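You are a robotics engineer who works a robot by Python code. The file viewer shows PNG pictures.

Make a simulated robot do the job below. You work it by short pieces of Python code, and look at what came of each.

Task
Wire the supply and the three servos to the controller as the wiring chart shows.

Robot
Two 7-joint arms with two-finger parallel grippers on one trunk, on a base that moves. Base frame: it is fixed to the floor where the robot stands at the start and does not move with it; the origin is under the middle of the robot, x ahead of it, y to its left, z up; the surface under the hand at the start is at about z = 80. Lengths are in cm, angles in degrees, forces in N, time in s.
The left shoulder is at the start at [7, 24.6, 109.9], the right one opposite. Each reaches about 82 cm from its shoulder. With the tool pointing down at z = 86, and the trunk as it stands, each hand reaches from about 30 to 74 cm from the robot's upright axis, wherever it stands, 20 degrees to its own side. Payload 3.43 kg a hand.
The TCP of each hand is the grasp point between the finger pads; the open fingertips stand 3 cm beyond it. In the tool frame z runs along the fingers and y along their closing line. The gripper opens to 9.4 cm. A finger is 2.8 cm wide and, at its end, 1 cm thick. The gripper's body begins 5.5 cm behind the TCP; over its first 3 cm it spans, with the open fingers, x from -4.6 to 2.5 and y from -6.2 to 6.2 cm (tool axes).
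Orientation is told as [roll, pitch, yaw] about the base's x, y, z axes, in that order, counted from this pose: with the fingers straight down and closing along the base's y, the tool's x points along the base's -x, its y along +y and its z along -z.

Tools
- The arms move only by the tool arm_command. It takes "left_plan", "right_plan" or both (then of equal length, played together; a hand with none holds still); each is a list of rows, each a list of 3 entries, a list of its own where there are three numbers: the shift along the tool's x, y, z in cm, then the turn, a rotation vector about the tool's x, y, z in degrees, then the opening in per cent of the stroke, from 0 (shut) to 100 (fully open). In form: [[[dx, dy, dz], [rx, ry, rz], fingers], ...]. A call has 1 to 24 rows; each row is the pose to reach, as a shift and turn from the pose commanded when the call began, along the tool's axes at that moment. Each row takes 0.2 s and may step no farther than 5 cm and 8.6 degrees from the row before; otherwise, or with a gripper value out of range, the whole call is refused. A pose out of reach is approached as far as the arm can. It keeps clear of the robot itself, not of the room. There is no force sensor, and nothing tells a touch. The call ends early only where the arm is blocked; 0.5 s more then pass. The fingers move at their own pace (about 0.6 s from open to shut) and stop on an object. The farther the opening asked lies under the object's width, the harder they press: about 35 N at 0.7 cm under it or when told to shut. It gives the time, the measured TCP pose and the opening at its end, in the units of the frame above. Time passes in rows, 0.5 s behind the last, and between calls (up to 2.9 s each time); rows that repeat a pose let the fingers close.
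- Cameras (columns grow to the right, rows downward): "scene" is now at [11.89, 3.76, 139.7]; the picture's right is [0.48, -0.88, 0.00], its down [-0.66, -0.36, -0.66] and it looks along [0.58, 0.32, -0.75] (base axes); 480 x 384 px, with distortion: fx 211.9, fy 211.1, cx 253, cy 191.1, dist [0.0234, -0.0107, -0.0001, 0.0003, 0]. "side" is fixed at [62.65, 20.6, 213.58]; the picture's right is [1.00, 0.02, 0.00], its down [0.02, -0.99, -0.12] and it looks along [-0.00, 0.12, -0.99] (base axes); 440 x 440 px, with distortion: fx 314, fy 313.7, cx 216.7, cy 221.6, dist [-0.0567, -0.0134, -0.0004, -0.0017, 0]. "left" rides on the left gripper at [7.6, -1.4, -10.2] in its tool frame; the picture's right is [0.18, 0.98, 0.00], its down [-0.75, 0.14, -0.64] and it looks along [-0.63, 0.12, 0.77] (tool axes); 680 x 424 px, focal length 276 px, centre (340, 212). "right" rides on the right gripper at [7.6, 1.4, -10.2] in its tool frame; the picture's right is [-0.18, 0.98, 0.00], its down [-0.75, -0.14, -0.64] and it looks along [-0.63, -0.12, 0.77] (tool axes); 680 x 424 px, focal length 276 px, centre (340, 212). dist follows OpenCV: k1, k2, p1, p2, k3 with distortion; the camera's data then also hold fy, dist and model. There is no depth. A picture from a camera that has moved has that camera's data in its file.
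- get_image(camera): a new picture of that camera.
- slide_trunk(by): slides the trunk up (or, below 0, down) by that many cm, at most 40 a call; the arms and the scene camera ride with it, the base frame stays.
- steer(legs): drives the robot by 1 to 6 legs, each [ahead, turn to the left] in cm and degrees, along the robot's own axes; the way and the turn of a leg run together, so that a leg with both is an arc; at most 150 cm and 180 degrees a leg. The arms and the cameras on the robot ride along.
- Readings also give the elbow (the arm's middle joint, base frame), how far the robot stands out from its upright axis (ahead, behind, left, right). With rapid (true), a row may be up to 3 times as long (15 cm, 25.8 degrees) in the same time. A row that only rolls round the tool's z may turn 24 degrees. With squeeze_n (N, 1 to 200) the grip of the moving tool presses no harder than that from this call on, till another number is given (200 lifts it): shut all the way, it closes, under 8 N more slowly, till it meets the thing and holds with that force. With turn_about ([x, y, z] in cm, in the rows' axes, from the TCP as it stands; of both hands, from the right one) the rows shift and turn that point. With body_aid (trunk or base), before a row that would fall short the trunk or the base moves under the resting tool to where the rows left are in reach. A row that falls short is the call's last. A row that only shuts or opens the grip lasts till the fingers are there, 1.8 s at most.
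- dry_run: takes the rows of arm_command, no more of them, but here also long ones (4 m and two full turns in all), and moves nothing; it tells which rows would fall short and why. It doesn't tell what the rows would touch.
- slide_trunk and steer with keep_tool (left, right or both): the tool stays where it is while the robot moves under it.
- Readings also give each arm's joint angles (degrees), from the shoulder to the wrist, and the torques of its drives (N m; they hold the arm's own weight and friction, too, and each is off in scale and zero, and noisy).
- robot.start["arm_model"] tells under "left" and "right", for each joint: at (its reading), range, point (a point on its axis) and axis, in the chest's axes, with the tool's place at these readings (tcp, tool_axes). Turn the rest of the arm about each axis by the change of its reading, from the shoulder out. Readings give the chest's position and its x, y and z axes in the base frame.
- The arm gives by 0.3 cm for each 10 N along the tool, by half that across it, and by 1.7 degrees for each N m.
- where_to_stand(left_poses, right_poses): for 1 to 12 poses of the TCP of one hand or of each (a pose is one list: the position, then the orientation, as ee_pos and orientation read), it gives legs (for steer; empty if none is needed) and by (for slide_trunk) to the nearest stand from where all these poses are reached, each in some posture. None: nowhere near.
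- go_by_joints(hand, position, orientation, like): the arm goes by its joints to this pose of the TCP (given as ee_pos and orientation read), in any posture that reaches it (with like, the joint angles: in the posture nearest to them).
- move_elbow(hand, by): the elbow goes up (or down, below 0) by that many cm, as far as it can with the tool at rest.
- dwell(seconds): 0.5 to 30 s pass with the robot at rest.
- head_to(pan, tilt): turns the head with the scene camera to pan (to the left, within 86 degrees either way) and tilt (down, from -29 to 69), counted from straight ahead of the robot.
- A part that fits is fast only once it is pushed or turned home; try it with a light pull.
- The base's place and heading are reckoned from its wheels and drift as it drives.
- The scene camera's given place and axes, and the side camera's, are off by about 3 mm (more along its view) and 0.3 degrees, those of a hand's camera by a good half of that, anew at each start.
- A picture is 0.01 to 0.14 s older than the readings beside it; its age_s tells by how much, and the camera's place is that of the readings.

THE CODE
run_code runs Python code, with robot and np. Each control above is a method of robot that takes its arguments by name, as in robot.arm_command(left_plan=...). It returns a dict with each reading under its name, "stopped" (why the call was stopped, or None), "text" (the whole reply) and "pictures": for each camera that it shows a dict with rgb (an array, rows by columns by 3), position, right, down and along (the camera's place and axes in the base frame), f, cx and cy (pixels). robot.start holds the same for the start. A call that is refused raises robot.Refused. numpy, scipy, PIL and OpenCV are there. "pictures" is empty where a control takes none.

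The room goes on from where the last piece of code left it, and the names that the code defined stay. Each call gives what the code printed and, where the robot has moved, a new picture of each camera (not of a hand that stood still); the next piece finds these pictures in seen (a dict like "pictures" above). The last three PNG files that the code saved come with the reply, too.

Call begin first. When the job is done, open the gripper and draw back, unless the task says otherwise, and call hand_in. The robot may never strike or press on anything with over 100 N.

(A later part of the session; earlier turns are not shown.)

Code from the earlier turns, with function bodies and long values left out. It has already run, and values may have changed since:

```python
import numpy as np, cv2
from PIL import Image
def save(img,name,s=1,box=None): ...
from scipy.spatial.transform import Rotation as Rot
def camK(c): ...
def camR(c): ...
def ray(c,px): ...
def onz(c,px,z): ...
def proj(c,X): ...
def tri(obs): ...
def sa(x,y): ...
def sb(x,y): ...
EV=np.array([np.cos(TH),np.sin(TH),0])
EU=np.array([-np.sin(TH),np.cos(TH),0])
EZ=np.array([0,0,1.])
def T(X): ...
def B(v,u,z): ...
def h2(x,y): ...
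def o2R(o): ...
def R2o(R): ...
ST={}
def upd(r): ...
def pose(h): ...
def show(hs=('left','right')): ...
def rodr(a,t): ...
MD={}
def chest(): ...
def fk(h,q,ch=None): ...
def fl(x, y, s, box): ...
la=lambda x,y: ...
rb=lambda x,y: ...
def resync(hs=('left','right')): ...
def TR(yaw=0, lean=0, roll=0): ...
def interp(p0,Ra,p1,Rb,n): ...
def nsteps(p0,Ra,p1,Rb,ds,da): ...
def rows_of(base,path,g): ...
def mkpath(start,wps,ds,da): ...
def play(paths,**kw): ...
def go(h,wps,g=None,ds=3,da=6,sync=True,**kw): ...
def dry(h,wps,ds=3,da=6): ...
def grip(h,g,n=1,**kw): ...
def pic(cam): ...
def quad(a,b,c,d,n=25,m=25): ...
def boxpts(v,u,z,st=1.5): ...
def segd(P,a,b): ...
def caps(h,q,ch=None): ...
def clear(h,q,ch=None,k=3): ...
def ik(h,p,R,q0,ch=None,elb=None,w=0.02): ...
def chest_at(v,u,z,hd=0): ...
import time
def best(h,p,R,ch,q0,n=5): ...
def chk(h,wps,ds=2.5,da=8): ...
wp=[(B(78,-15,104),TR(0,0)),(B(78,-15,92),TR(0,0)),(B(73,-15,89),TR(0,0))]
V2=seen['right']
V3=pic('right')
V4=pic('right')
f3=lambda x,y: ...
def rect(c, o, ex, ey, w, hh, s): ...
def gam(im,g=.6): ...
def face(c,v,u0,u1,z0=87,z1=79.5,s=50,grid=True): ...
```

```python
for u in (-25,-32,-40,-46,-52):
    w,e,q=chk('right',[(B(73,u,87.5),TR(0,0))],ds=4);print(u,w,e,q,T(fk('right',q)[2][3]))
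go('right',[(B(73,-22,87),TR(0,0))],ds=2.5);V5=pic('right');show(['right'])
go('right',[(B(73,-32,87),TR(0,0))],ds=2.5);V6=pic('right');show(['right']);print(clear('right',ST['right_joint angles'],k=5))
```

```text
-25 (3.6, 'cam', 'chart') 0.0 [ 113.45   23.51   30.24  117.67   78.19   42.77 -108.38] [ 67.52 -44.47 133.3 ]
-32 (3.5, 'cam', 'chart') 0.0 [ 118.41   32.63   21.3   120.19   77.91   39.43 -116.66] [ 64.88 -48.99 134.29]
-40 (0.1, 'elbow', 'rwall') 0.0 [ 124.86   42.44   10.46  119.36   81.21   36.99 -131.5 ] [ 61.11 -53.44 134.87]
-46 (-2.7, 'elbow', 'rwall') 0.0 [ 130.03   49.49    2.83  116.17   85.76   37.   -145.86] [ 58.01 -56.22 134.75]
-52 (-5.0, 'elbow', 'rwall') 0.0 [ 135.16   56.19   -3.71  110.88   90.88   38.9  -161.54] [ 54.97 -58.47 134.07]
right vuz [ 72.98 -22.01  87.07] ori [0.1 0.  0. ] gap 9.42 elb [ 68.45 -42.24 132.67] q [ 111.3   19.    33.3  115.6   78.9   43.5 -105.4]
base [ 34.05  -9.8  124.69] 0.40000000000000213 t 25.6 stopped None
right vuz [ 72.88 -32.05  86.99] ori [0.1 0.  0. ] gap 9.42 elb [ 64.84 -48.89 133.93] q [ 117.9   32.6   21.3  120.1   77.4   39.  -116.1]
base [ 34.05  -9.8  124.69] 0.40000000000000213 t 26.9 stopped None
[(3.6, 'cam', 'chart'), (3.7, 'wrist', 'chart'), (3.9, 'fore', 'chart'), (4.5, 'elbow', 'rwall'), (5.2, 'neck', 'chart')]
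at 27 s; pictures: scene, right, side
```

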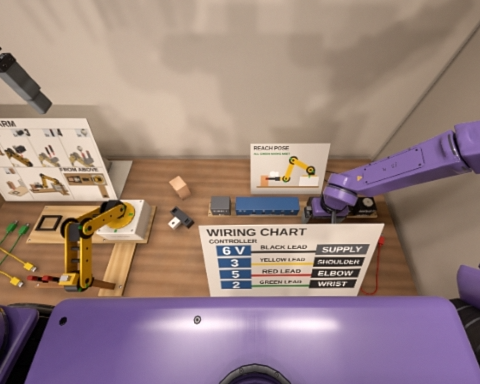

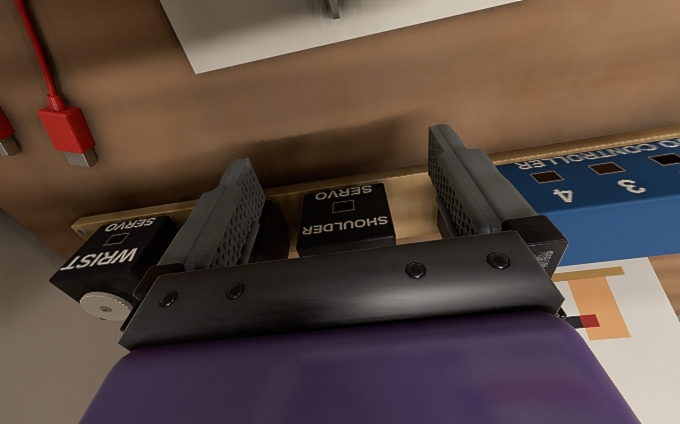

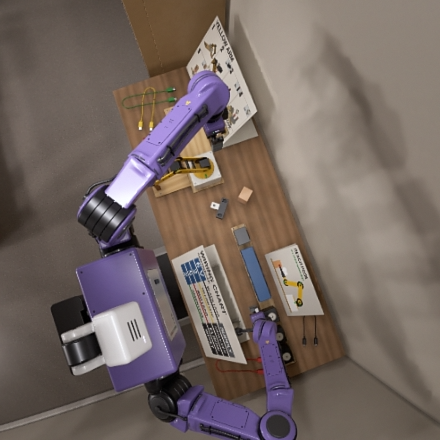

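```python
def jac(h,q,ch=None):
    p,R,pts,axs=fk(h,q,ch)
    J=np.vstack([np.cross(axs,p-pts).T,axs.T*30])
    return p,R,pts,axs,J
def ik(h,p,R,q0,ch=None,lim=True,it=40):
    m=MD[h];q=np.array(q0,float)
    for i in range(it):
        a,b,pts,axs,J=jac(h,q,ch)
        e=np.concatenate([p-a,Rot.from_matrix(R@b.T).as_rotvec()*30])
        if np.linalg.norm(e)<.01:break
        dq=np.degrees(J.T@np.linalg.solve(J@J.T+.3*np.eye(6),e))
        if lim:
            bad=((q+dq<m['rng'][:,0]+.5)|(q+dq>m['rng'][:,1]-.5))
            if bad.any():
                J=J*(~bad);dq=np.degrees(J.T@np.linalg.solve(J@J.T+.3*np.eye(6),e))
        q=q+dq*min(1,20/(np.abs(dq).max()+1e-9))
        if lim:q=np.clip(q,m['rng'][:,0]+.5,m['rng'][:,1]-.5)
    return q,float(np.linalg.norm(e))
def marg(h,q): m=MD[h]['rng'];return float(np.minimum(q-m[:,0],m[:,1]-q).min())
def wrap(q): return (np.array(q)+180)%360-180
def selfmotion(h,q,ch=None,step=6,n=60):
    p,R,_,_=fk(h,q,ch);out=[np.array(q)]
    for sg in(1,-1):
        qq=np.array(q,float);prev=None;br=[]
        for i in range(n):
            J=jac(h,qq,ch)[4];nv=np.linalg.svd(J)[2][-1]
            nv=nv*(np.sign(nv@prev) if prev is not None else sg);prev=nv
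            qq,e=ik(h,p,R,qq+nv*step,ch,lim=False)
            if e>.1:break
            br.append(qq.copy())
        out=out+br if sg==1 else br[::-1]+out
    return out
def sols(h,p,R,ch=None,step=12,n=25):
    res=[]
    s=1 if h=='right' else -1
    for w in([120,40,-130],[-60,-40,50]):
        q,e=ik(h,p,R,[115,15,10*s,100]+[s*x for x in w],ch,lim=False,it=100)
        if e>.1:continue
        for qq in selfmotion(h,q,ch,step,n):
            qq=wrap(qq)
            if marg(h,qq)>3: res.append(qq)
    return res
def report(h,p,R,ch=None,k=4,minw=15):
    res=[(min(clear(h,q,ch,1)[0][0],99),q) for q in sols(h,p,R,ch) if abs(q[5])>minw]
    res.sort(key=lambda x:-min(x[0],6)-min(marg(h,x[1]),25)*.1)
    out=[]
    for c,q in res:
        if all(np.abs(q-o).max()>35 for o in out):
            out.append(q);print('   ',clear(h,q,ch,2),np.round(q).astype(int),T(fk(h,q,ch)[2][3]),'m',round(marg(h,q)))
        if len(out)>=k:break
    return out
t0=time.time()
for st in [(34,-10,124.7),(34,-18,124.7)]:
    for nm,p,R in [('red',B(68,-48.7,84),TR(-21)),('blk',B(88.5,-47.7,84),TR(-111)),('wrist',B(73.5,-46,85.5),TR(0)),('shoulder',B(73.5,-32,85.5),TR(0))]:
        print(st,nm);report('right',p,R,chest_at(*st))
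print(time.time()-t0)
save(V6['rgb'][::-1,::-1],'a.png',5,(480,220,680,380))
```

```text
(34, -10, 124.7) red
    [(4.4, 'cam', 'chart'), (4.6, 'fore', 'chart')] [117   8 -21 118 -94  17  90] [ 67.61 -39.68 135.33] m 26
    [(4.3, 'cam', 'chart'), (4.5, 'fore', 'chart')] [117   8 -21 118  95 -17 -81] [ 67.63 -39.6  135.32] m 26
    [(-2.6, 'elbow', 'rwall'), (-0.6, 'fore1', 'rwall')] [ 128   47   -6  118   80   25 -114] [ 58.16 -56.13 134.23] m 26
    [(-2.9, 'elbow', 'rwall'), (-0.9, 'fore1', 'rwall')] [128  48  -6 118 -88 -25  78] [ 57.93 -56.36 134.11] m 26
(34, -10, 124.7) blk
    [(3.1, 'cam', 'reach'), (6.2, 'elbow', 'rwall')] [105  27  11  73 137  42 -77] [ 66.87 -47.35 128.67] m 27
    [(3.1, 'cam', 'reach'), (7.2, 'body2', 'rwall')] [104   4 -17  73  39 -41  90] [ 69.64 -37.56 128.86] m 27
    [(3.1, 'cam', 'reach'), (7.2, 'body2', 'rwall')] [106  18  -1  73   2 -38 110] [ 68.29 -43.51 129.48] m 41
    [(2.8, 'elbow', 'rwall'), (3.1, 'cam', 'reach')] [102  36  25  73 -40 -48 137] [ 65.14 -50.73 126.92] m 35
(34, -10, 124.7) wrist
    [(6.2, 'fore', 'chart'), (6.7, 'cam', 'chart')] [ 120    4  -16  112 -127   17  108] [ 67.44 -37.69 136.46] m 27
    [(6.1, 'fore', 'chart'), (6.7, 'cam', 'chart')] [119   3 -17 112  64 -18 -65] [ 67.54 -37.21 136.35] m 26
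    [(4.9, 'elbow', 'rwall'), (6.7, 'cam', 'chart')] [124  28  -4 112 -52 -17  33] [ 63.64 -48.6  136.49] m 32
    [(4.5, 'elbow', 'rwall'), (6.5, 'fore1', 'rwall')] [ 124   29   -4  112  117   17 -154] [ 63.42 -49.04 136.39] m 18
(34, -10, 124.7) shoulder
    [(4.6, 'fore', 'chart'), (4.7, 'wrist', 'chart')] [ 120   13   11  116  101   19 -117] [ 67.03 -40.42 136.35] m 28
    [(4.6, 'fore', 'chart'), (4.7, 'wrist', 'chart')] [120  11  10 116 -67 -17  70] [ 67.1  -39.51 136.59] m 28
    [(4.5, 'fore', 'chart'), (4.7, 'wrist', 'chart')] [122 -18  -4 116  73 -16 -52] [ 66.07 -26.04 136.7 ] m 5
    [(-0.5, 'elbow', 'rwall'), (1.5, 'fore1', 'rwall')] [ 103   45   38  116   64   56 -124] [ 62.59 -53.95 127.44] m 28
(34, -18, 124.7) red
    [(4.4, 'cam', 'chart'), (4.4, 'fore', 'chart')] [117  -8 -14 123 112 -19 -81] [ 67.92 -39.4  135.26] m 15
    [(4.3, 'fore', 'chart'), (4.4, 'cam', 'chart')] [117  -9 -14 123 -78  20  89] [ 67.91 -39.01 135.15] m 14
    [(-2.7, 'elbow', 'rwall'), (-0.7, 'fore1', 'rwall')] [121  28   0 123  68  17 -79] [ 64.36 -56.21 135.52] m 21
    [(-3.0, 'elbow', 'rwall'), (-1.0, 'fore1', 'rwall')] [ 121   29    1  123 -103  -18  109] [ 64.23 -56.49 135.44] m 21
(34, -18, 124.7) blk
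    [(3.1, 'cam', 'reach'), (7.2, 'body2', 'rwall')] [107   5  -3  77  11 -35 112] [ 69.39 -45.27 130.49] m 28
    [(2.5, 'elbow', 'rwall'), (3.1, 'cam', 'reach')] [106  18  12  77 138  38 -65] [ 68.42 -51.   129.7 ] m 26
    [(2.1, 'elbow', 'rwall'), (3.1, 'cam', 'reach')] [106  19  13  77 -24 -39 136] [ 68.32 -51.36 129.58] m 36
    [(3.1, 'cam', 'reach'), (7.2, 'body2', 'rwall')] [105  -9 -19  77  49 -40  92] [ 69.5  -39.09 129.31] m 14
(34, -18, 124.7) wrist
    [(6.2, 'fore', 'chart'), (6.7, 'cam', 'chart')] [120  -8 -10 116  71 -15 -61] [ 67.25 -39.15 136.77] m 15
    [(6.1, 'fore', 'chart'), (6.7, 'cam', 'chart')] [ 120  -11  -11  116 -112   18  107] [ 67.18 -37.8  136.44] m 12
    [(2.0, 'elbow', 'rwall'), (4.0, 'fore1', 'rwall')] [ 122   18    3  116  109   16 -131] [ 65.96 -51.5  136.75] m 28
    [(0.7, 'elbow', 'rwall'), (2.7, 'fore1', 'rwall')] [122  21   5 116 -68 -18  61] [ 65.61 -52.82 136.41] m 28
(34, -18, 124.7) shoulder
    [(4.7, 'fore', 'chart'), (4.7, 'wrist', 'chart')] [ 118    3   19  113  104   22 -109] [ 67.93 -43.06 135.71] m 26
    [(4.7, 'fore', 'chart'), (4.7, 'wrist', 'chart')] [117   5  21 113 -68 -25  85] [ 68.05 -44.16 135.32] m 28
    [(-0.7, 'fore', 'chart'), (-0.3, 'elbow', 'rwall')] [  11   26  143  113 -104 -131   91] [ 48.58 -53.81  98.93] m 4
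    [(-3.1, 'elbow', 'rwall'), (-1.1, 'fore1', 'rwall')] [  98   33   45  113   64   59 -115] [ 66.49 -56.58 126.27] m 31
4.74079966545105
at 27 s; pictures: a.png
```

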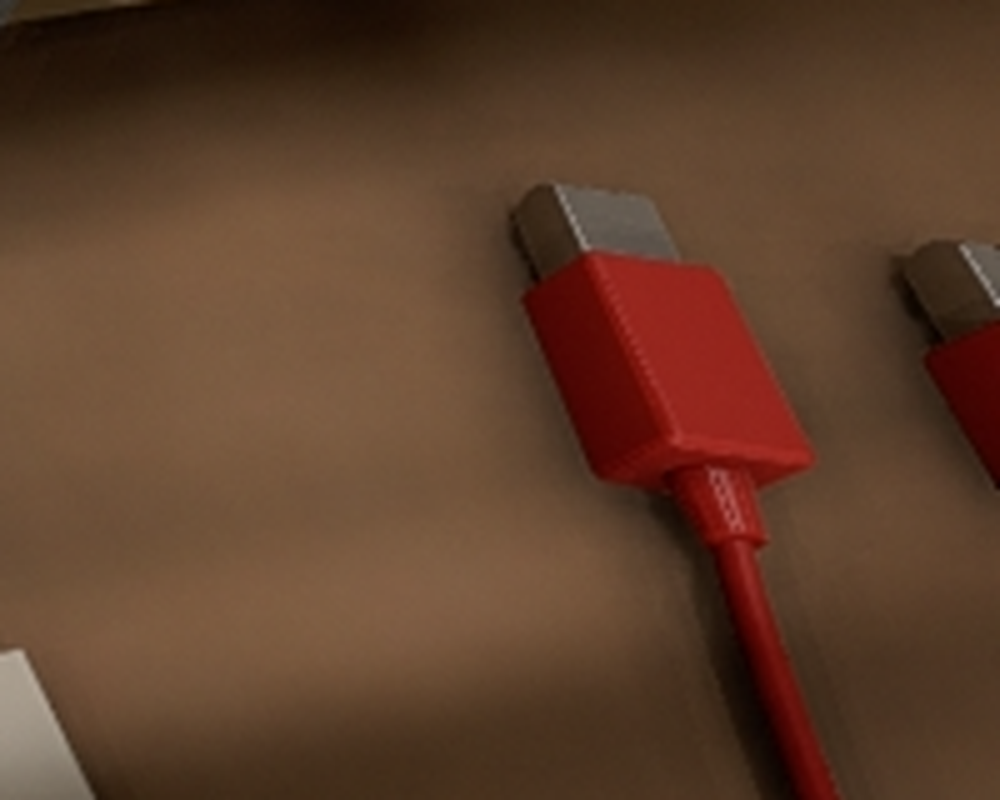

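```python
wp=[(B(75,-28,91),TR(0,0)),(B(78,-22,94),TR(0,0)),(B(78,-18,108),TR(0,0)),(B(76,-14,118),TR(0,0))]
print(chk('right',wp))
go('right',wp,ds=3);show(['right'])
q0=np.array(ST['right_joint angles'])
p,R=pose('right')
report('right',p,R,k=6)
for nm,p,R in [('hi',B(78,-35,112),TR(0,10)),('mid',B(78,-35,98),TR(0,10)),('low',B(73.5,-39,85.5),TR(0,10)),('low',B(73.5,-23,85.5),TR(0,10))]:
    print(nm);report('right',p,R,k=5)
```

```text
((3.6, 'cam', 'chart'), 0.0, array([ 142.52,   20.32,   56.27,  107.46,  111.47,   84.16, -140.38]))
right vuz [ 75.95 -13.86 117.99] ori [0.  0.1 0. ] gap 9.42 elb [ 59.92 -42.31 146.  ] q [ 142.1   20.5   56.7  107.5  111.    84.2 -139.9]
base [ 34.05  -9.8  124.72] 0.40000000000000213 t 30.4 stopped None
    [(11.0, 'elbow', 'rwall'), (13.0, 'fore1', 'rwall')] [ 141   21   58  107  109   86 -140] [ 60.51 -42.47 145.29] m 29
    [(7.6, 'elbow', 'rwall'), (9.6, 'fore1', 'rwall')] [ 107   29   93  107   68  118 -140] [ 67.04 -45.93 132.71] m 32
    [(8.3, 'elbow', 'rwall'), (10.3, 'fore1', 'rwall')] [  94   28  106  107  -31 -134  131] [ 68.42 -45.19 127.57] m 30
    [(11.2, 'elbow', 'rwall'), (13.2, 'fore1', 'rwall')] [141  21  57 107 -21 -85  89] [ 60.27 -42.26 145.59] m 29
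    [(9.3, 'elbow', 'chart'), (9.6, 'elbow', 'rwall')] [  85   25  115  107   32  149 -158] [ 69.03 -43.94 123.79] m 14
    [(18.6, 'body1', 'chart'), (19.0, 'cam', 'chart')] [ 162    1   36  107  148   70 -158] [ 52.73 -33.16 151.61] m 8
hi
    [(8.2, 'elbow', 'rwall'), (10.2, 'fore1', 'rwall')] [157  24  13 112  -8 -75  43] [ 54.63 -45.31 148.31] m 13
    [(15.7, 'wrist', 'bwall'), (15.8, 'cam', 'chart')] [159  -6  -5 112  27 -69  11] [ 54.53 -31.26 150.63] m 11
    [(15.7, 'wrist', 'bwall'), (15.8, 'cam', 'chart')] [160   5   1 112 155  68 165] [ 54.42 -36.67 150.76] m 7
    [(-0.1, 'elbow', 'rwall'), (1.9, 'fore1', 'rwall')] [ 147   45   31  112  102   91 -169] [ 55.51 -53.61 141.48] m 3
    [(-3.8, 'elbow', 'rwall'), (-1.8, 'fore1', 'rwall')] [ 129   57   54  112  -30 -107   80] [ 56.47 -57.26 134.66] m 32
mid
    [(6.2, 'cam', 'chart'), (11.1, 'body2', 'reach')] [139   4   1 111   6 -45  15] [ 62.73 -36.06 144.66] m 27
    [(6.0, 'elbow', 'rwall'), (6.2, 'cam', 'chart')] [135  29  17 111 -31 -57  48] [ 61.78 -47.53 140.99] m 33
    [(6.2, 'cam', 'chart'), (6.5, 'elbow', 'rwall')] [ 136   28   16  111  120   56 -163] [ 61.86 -47.   141.31] m 9
    [(-2.1, 'elbow', 'rwall'), (-0.1, 'fore1', 'rwall')] [ 119   51   42  111   85   81 -157] [ 59.88 -55.63 132.31] m 15
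    [(-1.1, 'elbow', 'rwall'), (0.9, 'fore1', 'rwall')] [ 34  48 143 111   5 149 162] [ 55.18 -54.64 108.97] m 4
low
    [(6.0, 'cam', 'chart'), (7.4, 'fore', 'chart')] [120   2  -7 109  17 -24 -10] [ 68.18 -35.62 136.48] m 25
    [(6.0, 'cam', 'chart'), (7.3, 'fore', 'chart')] [120  14   0 109 -19 -25  20] [ 67.36 -41.17 136.36] m 35
    [(5.9, 'elbow', 'rwall'), (6.0, 'cam', 'chart')] [ 119   28    9  109  115   35 -154] [ 65.49 -47.63 134.62] m 18
    [(6.0, 'cam', 'chart'), (7.4, 'fore', 'chart')] [ 118   -9  -13  109 -147   29  134] [ 68.33 -30.48 135.56] m 14
    [(6.0, 'cam', 'chart'), (7.4, 'fore', 'chart')] [117 -11 -15 109  53 -31 -35] [ 68.27 -29.27 135.19] m 12
low
    [(6.2, 'cam', 'chart'), (7.7, 'fore', 'chart')] [ 115    4   21  106  128   33 -139] [ 68.98 -35.12 134.53] m 27
    [(6.2, 'cam', 'chart'), (7.1, 'fore', 'chart')] [ 102   26   41  106   87   56 -128] [ 68.38 -45.19 127.96] m 38
    [(6.2, 'cam', 'chart'), (7.7, 'fore', 'chart')] [115   4  21 106 -36 -33  59] [ 69.   -35.31 134.46] m 27
    [(6.2, 'cam', 'chart'), (7.4, 'fore', 'chart')] [120 -13  10 106   6 -26  23] [ 67.44 -27.39 136.16] m 10
    [(4.4, 'elbow', 'rwall'), (5.7, 'fore', 'chart')] [ 89  36  56 106 -71 -72  89] [ 66.53 -49.13 122.63] m 38
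at 30 s; pictures: scene, right, side
```

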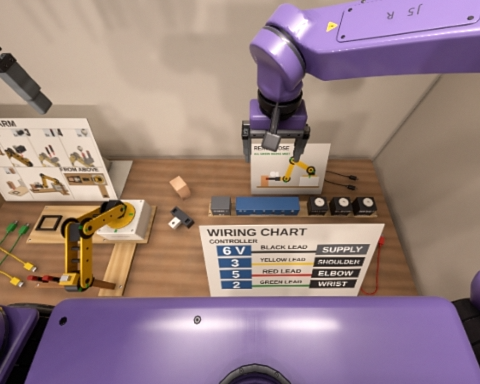

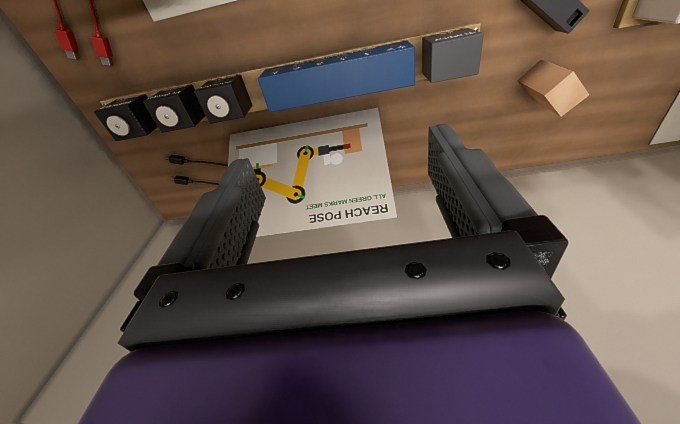

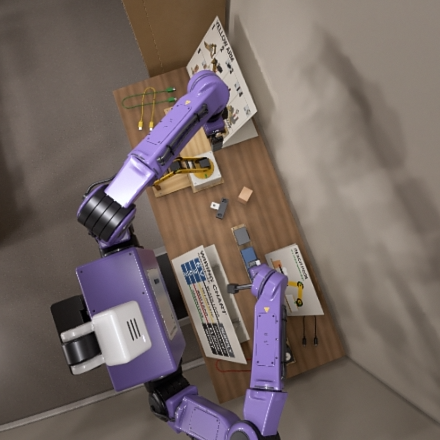

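```python
def gj(h,q):
    p,R,_,_=fk(h,q)
    r=upd(robot.go_by_joints(hand=h,position=[float(x) for x in p],orientation=[float(x) for x in R2o(R)],like=[float(x) for x in q]))
    resync([h]);return r
qa=np.array(ST['right_joint angles']);qb=qa.copy();qb[4:]=[-21,-85,89]
for s in np.linspace(0,1,11):
    q=qa+(qb-qa)*s;p,R,_,_=fk('right',q);print(round(s,1),T(p),clear('right',q,k=1))
for s in (.3,.7,1):
    gj('right',qa+(qb-qa)*s);show(['right'])
```

```text
0.0 [ 75.99 -13.82 118.  ] [(11.4, 'elbow', 'rwall')]
0.1 [ 82.78 -11.8  119.38] [(11.4, 'elbow', 'rwall')]
0.2 [ 87.33  -8.51 122.75] [(11.4, 'elbow', 'rwall')]
0.3 [ 88.86  -4.47 126.68] [(11.4, 'elbow', 'rwall')]
0.4 [ 87.37  -0.51 129.74] [(11.4, 'elbow', 'rwall')]
0.5 [ 83.66   2.38 130.84] [(11.4, 'elbow', 'rwall')]
0.6 [ 79.08   3.37 129.62] [(11.4, 'elbow', 'rwall')]
0.7 [ 75.12   1.95 126.49] [(11.4, 'elbow', 'rwall')]
0.8 [ 73.03  -1.87 122.55] [(11.4, 'elbow', 'rwall')]
0.9 [ 73.43  -7.56 119.25] [(11.4, 'elbow', 'rwall')]
1.0 [ 76.18 -14.14 118.  ] [(11.4, 'elbow', 'rwall')]
right vuz [ 88.96  -4.43 126.69] ori [ 49.6 -33.3 -28.9] gap 9.42 elb [ 60.23 -42.2  145.62] q [141.6  20.7  57.3 107.4  70.9  34.1 -71.5]
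base [ 34.05  -9.8  124.72] 0.40000000000000213 t 32.2 stopped None
right vuz [ 75.2    1.94 126.41] ori [56.1 -8.9  9.1] gap 9.42 elb [ 60.25 -42.25 145.76] q [141.9  20.6  56.8 107.5  18.4 -34.1  20.3]
base [ 34.05  -9.8  124.68] 0.40000000000000213 t 34.3 stopped None
right vuz [ 76.17 -14.19 117.94] ori [-0.8 -0.5  0.2] gap 9.42 elb [ 60.32 -42.45 145.78] q [141.3  20.8  57.2 107.3 -21.5 -85.5  89.4]
base [ 34.05  -9.8  124.71] 0.40000000000000213 t 36.2 stopped None
at 36 s; pictures: scene, right, side
```

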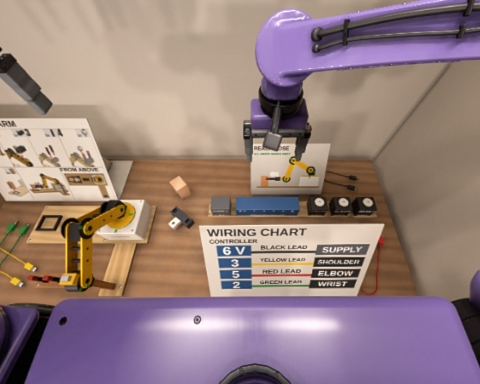

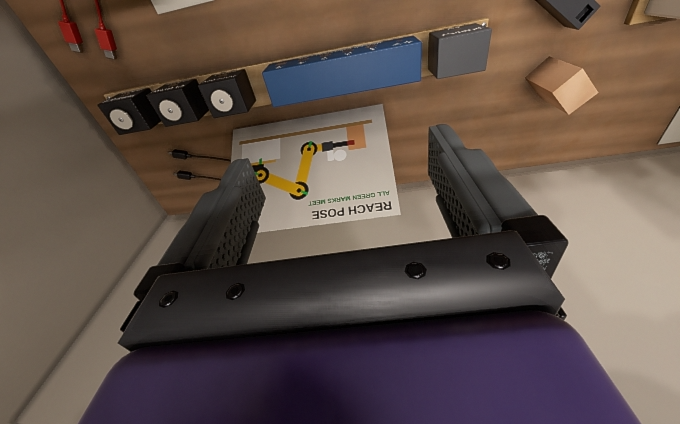

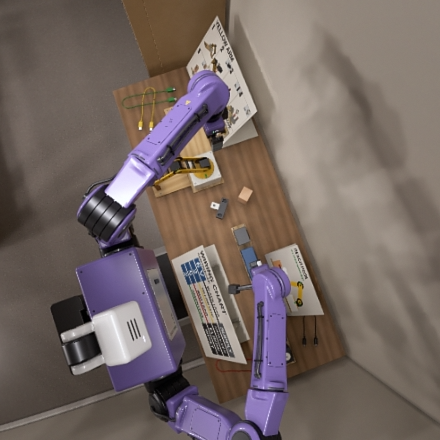

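```python
def chk(h,wps,ds=2.5,da=8,q=None):
    if q is None: q=np.array(ST[h+'_joint angles'],float);st=pose(h)
    else: st=fk(h,q)[:2]
    worst=[];me=0;mm=999
    for p,R in mkpath(st,wps,ds,da):
        q,e=ik(h,p,R,q);me=max(me,e);worst.append(clear(h,q,k=1)[0]);mm=min(mm,marg(h,q))
    print('chk',min(worst),'err',round(me,2),'marg',round(mm),'q',np.round(q).astype(int),'elb',T(fk(h,q)[2][3]))
    return min(worst)[0],q
wp=[(B(78,-20,112),TR(0,10)),(B(78,-25,100),TR(0,10))]
chk('right',wp)
go('right',wp);show(['right'])
r=upd(robot.move_elbow(hand='right',by=6));show(['right'])
chk('right',[(B(76,-42,96),TR(-10,10)),(B(70,-47,92),TR(-21,10)),(B(68,-48.7,84),TR(-21,10))]);
```

```text
chk (5.2, 'elbow', 'rwall') err 0.0 marg 31 q [121  33  44 109 -41 -74  76] elb [ 64.55 -48.33 136.1 ]
right vuz [ 78.05 -25.14 100.03] ori [0.  9.9 0. ] gap 9.42 elb [ 64.4  -48.71 136.09] q [120.8  33.3  44.  109.  -41.3 -73.8  75.7]
base [ 34.05  -9.8  124.81] 0.40000000000000213 t 38.4 stopped None
right vuz [ 78.05 -25.14 100.03] ori [ 0.   9.9 -0.1] gap 9.42 elb [ 63.95 -42.61 141.33] q [132.4  19.5  28.8 109.1 -26.7 -59.5  60. ]
base [ 34.05  -9.8  124.66] 0.40000000000000213 t 39.6 stopped None
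chk (-2.4, 'elbow', 'rwall') err 0.0 marg 25 q [126  48  -4 112 -57 -33  52] elb [ 59.08 -55.92 133.48]
at 40 s; pictures: scene, right, side
```

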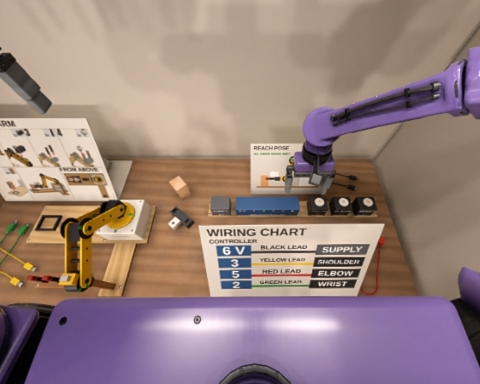

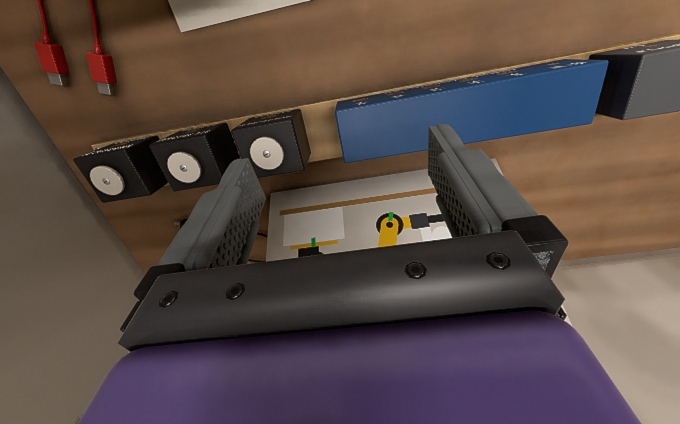

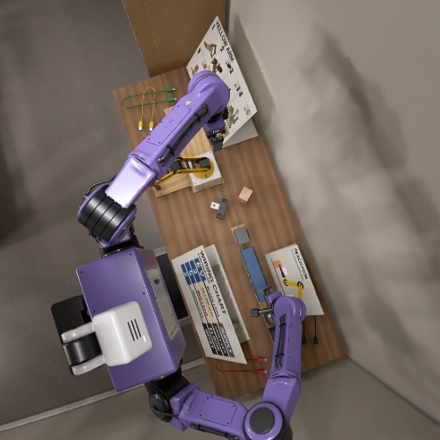

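```python
r=upd(robot.move_elbow(hand='right',by=3));show(['right'])
c,q=chk('right',[(B(76,-42,96),TR(-10,10)),(B(70,-47,92),TR(-21,10)),(B(68,-48.7,84),TR(-21,10))]);
chk('right',[(B(73.5,-39,85.5),TR(0,10))],q=q);
chk('right',[(B(73.5,-39,85.5),TR(0,10)),(B(73.5,-23,85.5),TR(0,10))],q=q);
```

```text
right vuz [ 78.03 -24.99 100.13] ori [ 0.   9.8 -0.1] gap 9.42 elb [ 63.05 -36.48 144.33] q [138.4   6.2  18.9 109.1  -8.2 -51.2  42.9]
base [ 34.05  -9.8  124.68] 0.40000000000000213 t 40.6 stopped None
chk (2.5, 'cam', 'chart') err 0.0 marg 25 q [123  33 -10 112 -28 -21  26] elb [ 63.41 -50.26 135.39]
chk (4.6, 'cam', 'chart') err 0.0 marg 32 q [120  18   3 110 -28 -27  28] elb [ 66.93 -42.95 136.06]
chk (4.6, 'cam', 'chart') err 0.0 marg 20 q [118  -3  16 106 -19 -28  44] elb [ 68.45 -31.64 135.56]
at 41 s; pictures: scene, side
```

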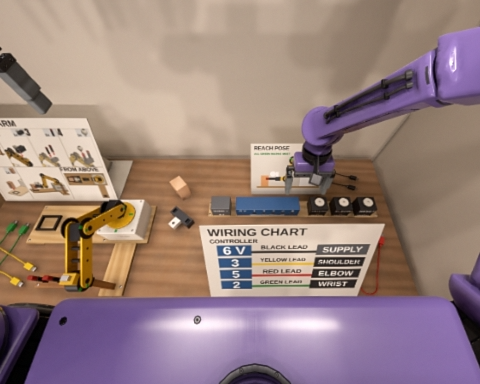

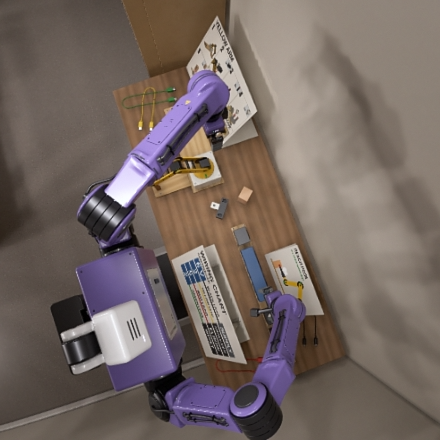

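```python
r=upd(robot.move_elbow(hand='right',by=1));show(['right'])
wp=[(B(77,-38,95),TR(-5,10)),(B(73,-45,91),TR(-21,10))]
c,q=chk('right',wp)
if c>2.5:
    go('right',wp,g=45,ds=2.5);show(['right']);print(clear('right',ST['right_joint angles']))
    W1=pic('right');save(W1['rgb'][::-1,::-1],'a.png',2)
```

```text
right vuz [ 78.05 -25.01 100.09] ori [0.  9.8 0. ] gap 9.42 elb [ 62.67 -34.75 144.81] q [139.6   2.3  16.4 109.   -1.9 -49.9  37.5]
base [ 34.05  -9.8  124.68] 0.40000000000000213 t 41.3 stopped None
chk (3.9, 'cam', 'chart') err 0.0 marg 27 q [133  23  -9 113 -11 -32  26] elb [ 62.98 -45.9  140.62]
right vuz [ 73.05 -44.98  91.07] ori [ -0.2  10.  -20.9] gap 4.18 elb [ 63.07 -45.66 140.7 ] q [132.8  22.1  -8.8 113.2  -9.9 -31.9  24.2]
base [ 34.05  -9.8  124.68] 0.40000000000000213 t 43.9 stopped None
[(4.2, 'cam', 'chart'), (7.9, 'elbow', 'rwall'), (8.3, 'body2', 'rwall')]
at 44 s; pictures: scene, right, side, a.png
```

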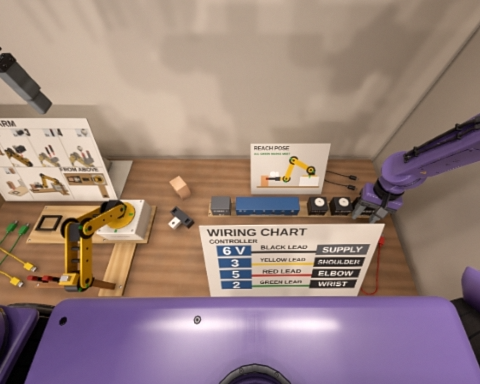

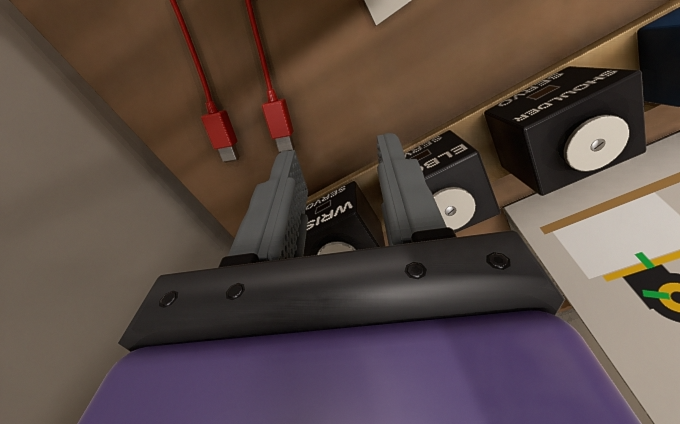

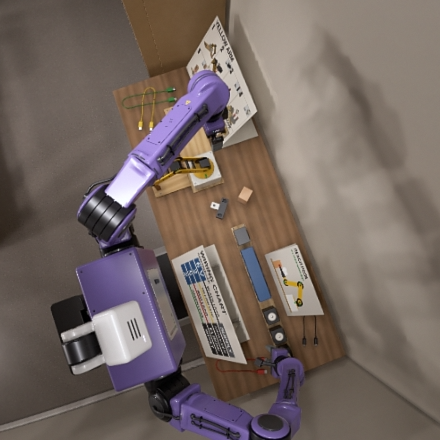

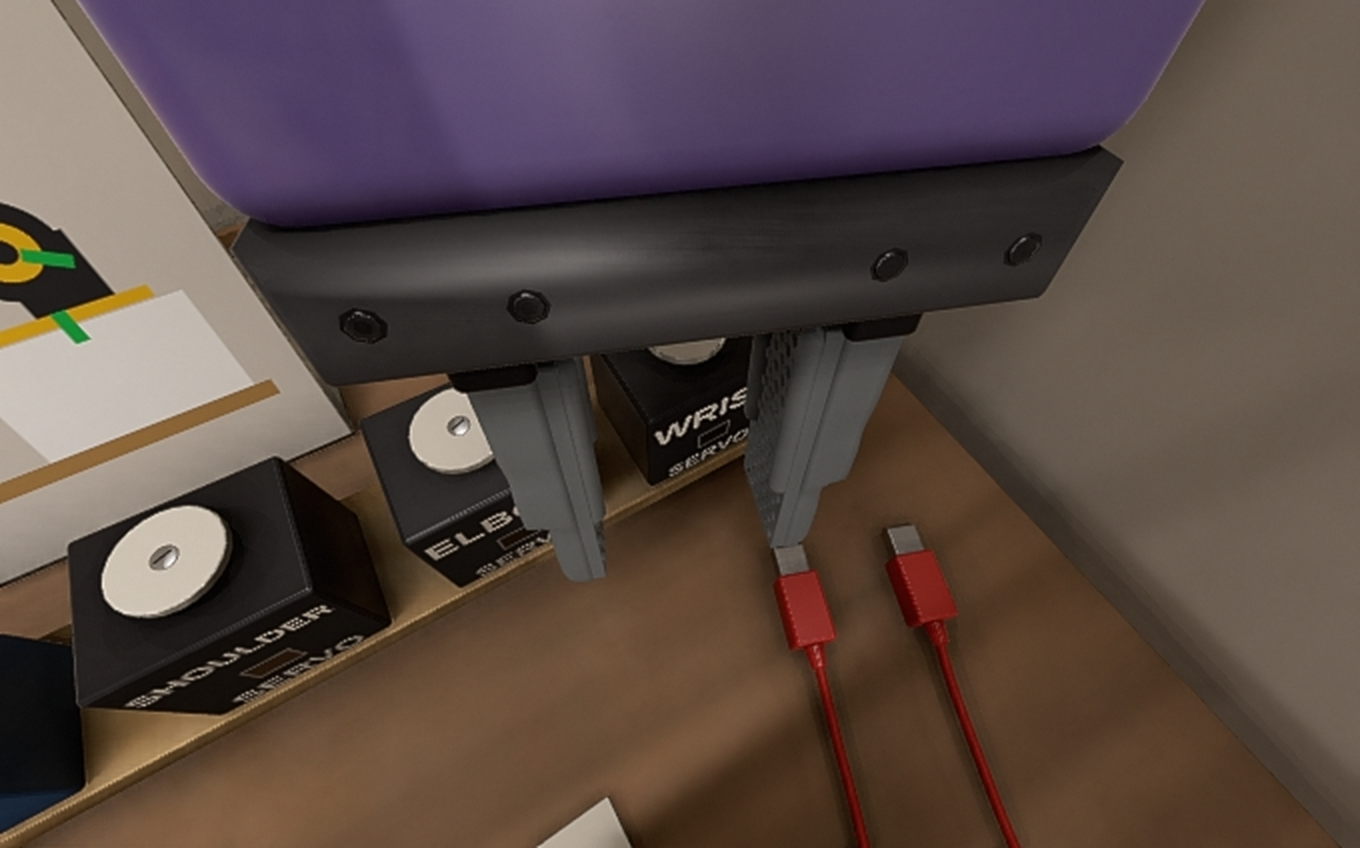

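```python
def zoom(c,ctr,half=(50,40),s=10,g=.7,name=None):
    # flipped crop round raw pixel ctr; returns image and pixel mapping
    x0=int(round(679-ctr[0]-half[0]));y0=int(round(423-ctr[1]-half[1]))
    x0=max(0,min(680-2*half[0],x0));y0=max(0,min(424-2*half[1],y0))
    im=c['rgb'][::-1,::-1][y0:y0+2*half[1],x0:x0+2*half[0]]
    im=np.array(Image.fromarray(gam(np.ascontiguousarray(im),g)).resize((2*half[0]*s,2*half[1]*s),Image.BICUBIC))
    if name:Image.fromarray(im).save(name)
    f=lambda x,y:fl(x,y,s,(x0,y0))
    inv=lambda p:((679-p[0]-x0+.5)*s-.5,(423-p[1]-y0+.5)*s-.5)
    return im,f,inv
im,fw,_=zoom(W1,(255,125),(70,45),10,name='a.png')
def top(c,z,v0,v1,u0,u1,s=50,g=.7):
    im=gam(rect(c,B(v1,u0,z),-EU,-EV,u0-u1,v1-v0,s),g).copy()
    for u in range(int(np.ceil(u1)),int(np.floor(u0))+1):
        x=int((u0-u)*s);cv2.line(im,(x,0),(x,10),(255,255,0),1)
        if s>=30 or u%5==0:cv2.putText(im,str(u),(x-10,24),0,.4,(255,255,0),1)
    for v in range(int(np.ceil(v0)),int(np.floor(v1))+1):
        y=int((v1-v)*s);cv2.line(im,(0,y),(10,y),(255,255,0),1)
        if s>=30 or v%5==0:cv2.putText(im,str(v),(12,y+4),0,.4,(255,255,0),1)
    return im
save(np.hstack([top(c,81.5,63,73,-45,-55,70) for c in (V6,W1)]),'b.png')
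```

```text
at 44 s; pictures: a.png, b.png
```

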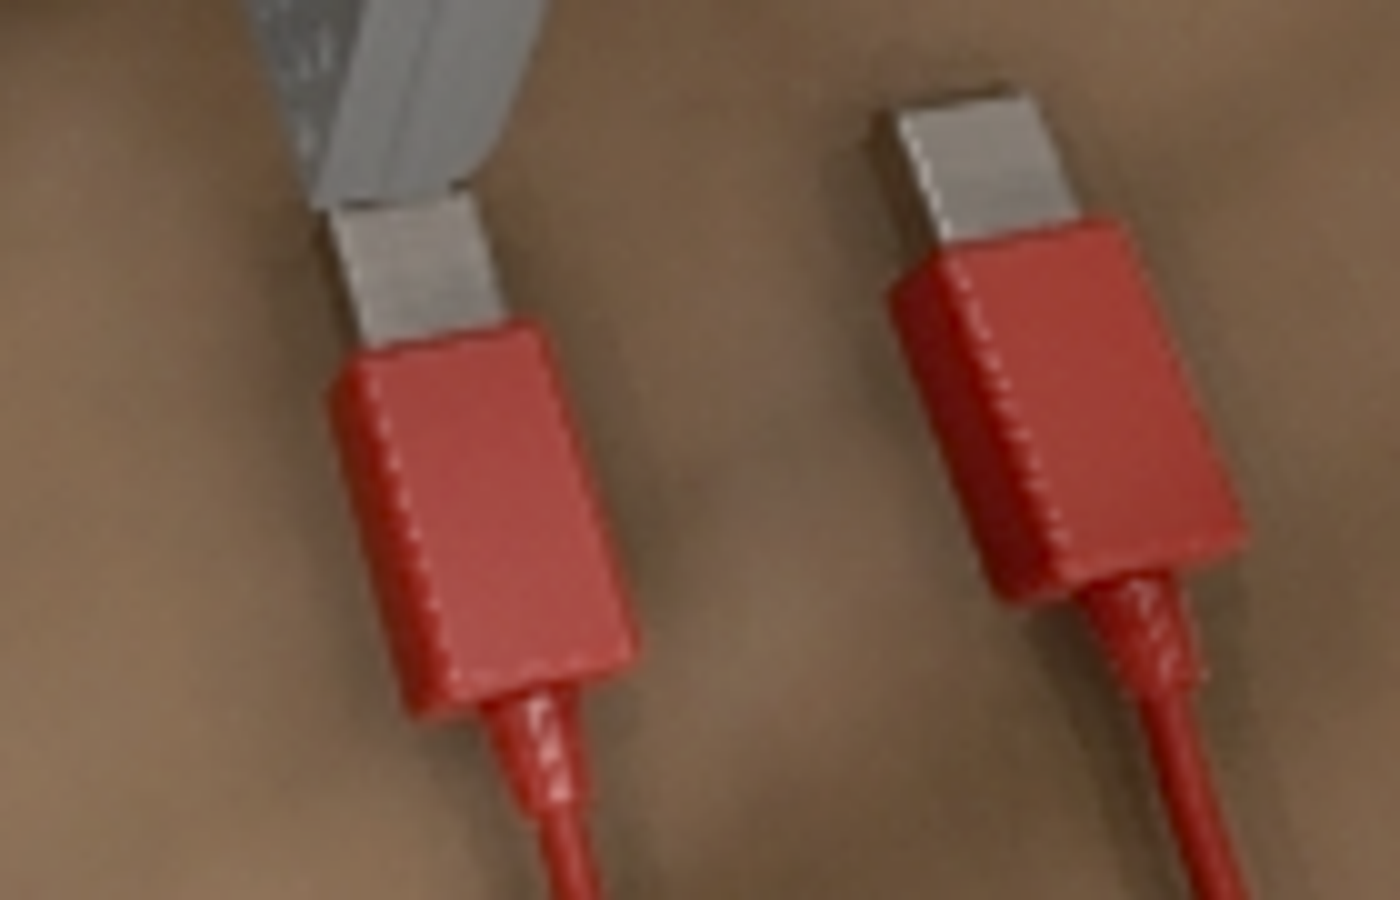

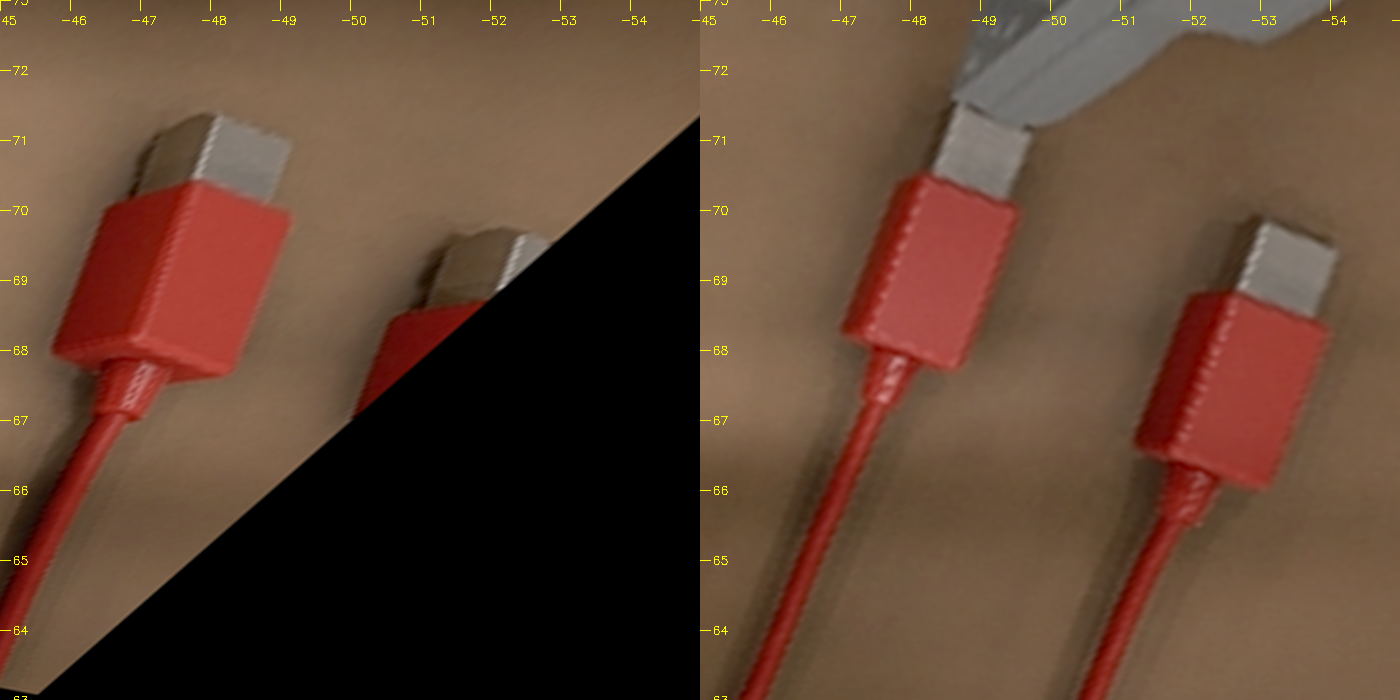

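```python
f6=lambda x,y:fl(x,y,5,(480,220))
for n,a,b in [('top FL',(592,251),(363,353)),('top FR',(722,266),(543,320)),('top RR',(815,457),(640,660)),('top RL',(675,440),(452,690)),('bot RL',(594,478),(412,716)),('bot FL',(522,300),(328,400)),('tip TL',(556,184),(332,210)),('tip TR',(652,197),(468,193))]:
    X,e=tri([(V6,f6(*a)),(W1,fw(*b))]);print(n,T(X),np.round(e,2))
# camera in tool frame, as given
def camtool(c,p,R): 
    d=dict(c);d['position']=R.T@(c['position']-p)
    for k in('right','down','along'):d[k]=R.T@c[k]
    return d
p,R=pose('right');ct=camtool(W1,p,R);print(ct['position'],camR(ct).round(4).tolist())
def overlay(im,inv,c,segs,col=(0,255,0)):
    for a,b in segs:
        pa,pb=[inv(x) for x in proj(c,[a,b])]
        cv2.line(im,(int(pa[0]*16),int(pa[1]*16)),(int(pb[0]*16),int(pb[1]*16)),col,1,cv2.LINE_AA,4)
    return im
def fingsegs(g):
    s=[]
    for sg in(1,-1):
        y=sg*g/2
        P_=[np.array(x) for x in[(1.4,y,-2),(1.4,y,3),(-1.4,y,3),(-1.4,y,-2)]]
        s+=[(P_[i],P_[i+1]) for i in range(3)]+[(P_[1],P_[1]+[0,sg,0])]
    return s
im,f,inv=zoom(W1,(340,180),(90,60),8);save(overlay(im,inv,ct,fingsegs(4.18)),'a.png')
im,f,inv=zoom(V6,(340,180),(130,70),6);save(overlay(im,inv,ct,fingsegs(9.42)),'b.png')
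```

```text
top FL [ 70.57 -48.43  80.99] [0.02 0.02]
top FR [ 70.04 -49.75  81.11] [0.01 0.01]
top RR [ 67.73 -48.8   81.1 ] [0.03 0.03]
top RL [ 68.25 -47.54  80.93] [0.01 0.01]
bot RL [ 68.27 -47.52  79.63] [0.01 0.01]
bot FL [ 70.55 -48.38  79.67] [0.01 0.01]
tip TL [ 71.63 -48.98  80.76] [0. 0.]
tip TR [ 71.17 -49.97  80.87] [0.01 0.01]
[  7.62   1.42 -10.1 ] [[-0.1839, 0.9829, -0.0026], [-0.7534, -0.1426, -0.6418], [-0.6312, -0.1161, 0.7669]]
at 44 s; pictures: a.png, b.png
```

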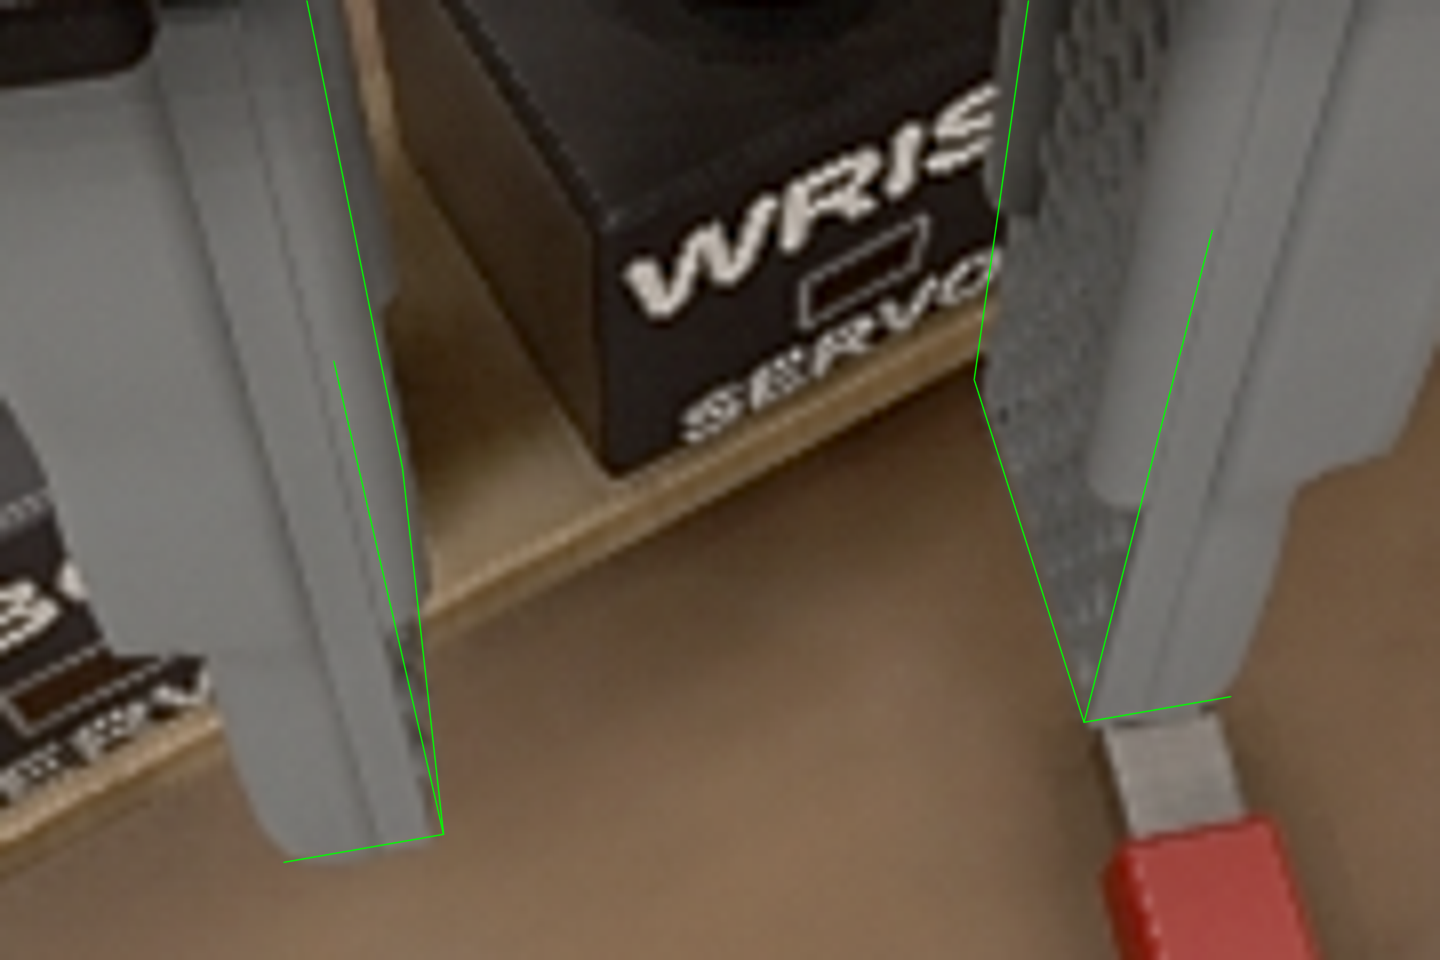

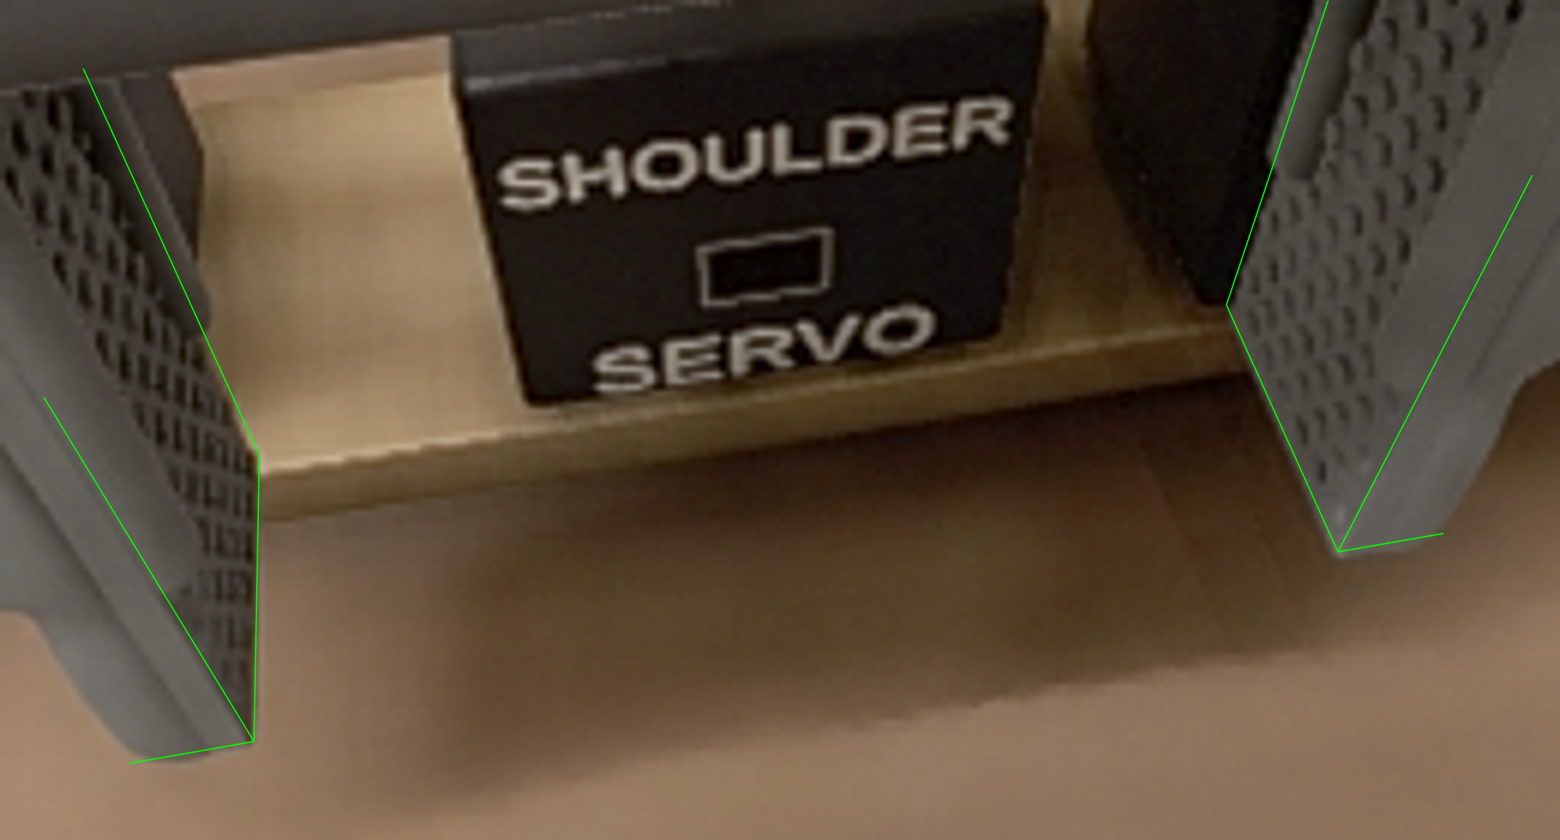

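```python
def pic(cam):
    r=upd(robot.get_image(camera=cam));return r['pictures'][cam]
def grasp_pose(Fvu,yaw,lean,ztab,back=.5,gapz=.15,hc=.65):
    R=TR(yaw,lean);a=B(np.cos(np.radians(yaw)),np.sin(np.radians(yaw)),0)
    F=B(Fvu[0],Fvu[1],ztab+hc)
    # lowest front corner of the finger
    corner=F-a*(back+(hc-gapz)*np.tan(np.radians(lean)));corner[2]=ztab+gapz
    return corner-R@np.array([-1.4,0,3]),R
pg,Rg=grasp_pose((70.28,-49.05),-21.7,5,80)
print(T(pg))
wp=[(pg+[0,0,5],Rg),(pg+[0,0,1.6],Rg)]
c,q=chk('right',wp)
if c>2:
    go('right',wp,g=38,ds=1.5);show(['right'])
    W2=pic('right');show(['right']);print(clear('right',ST['right_joint angles']))
    im,fw2,inv=zoom(W2,(340,170),(80,55),9,name='a.png')
```

```text
[ 68.72 -48.43  83.26]
chk (3.6, 'cam', 'chart') err 0.0 marg 24 q [125  27 -13 116 -19 -12  17] elb [ 64.33 -47.83 136.81]
right vuz [ 68.75 -48.48  84.76] ori [  0.2   5.  -21.9] gap 3.58 elb [ 64.13 -47.87 136.95] q [124.3  26.7 -13.4 115.6 -18.  -11.9  16.4]
base [ 34.05  -9.8  124.72] 0.40000000000000213 t 46.0 stopped None
right vuz [ 68.75 -48.48  84.76] ori [  0.2   5.  -21.9] gap 3.58 elb [ 64.13 -47.87 136.95] q [124.3  26.7 -13.4 115.6 -18.  -11.9  16.4]
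base [ 34.05  -9.8  124.72] 0.40000000000000213 t 46.0 stopped None
[(4.9, 'cam', 'chart'), (5.0, 'body2', 'rwall'), (5.6, 'elbow', 'rwall')]
at 46 s; pictures: scene, right, side, a.png
```

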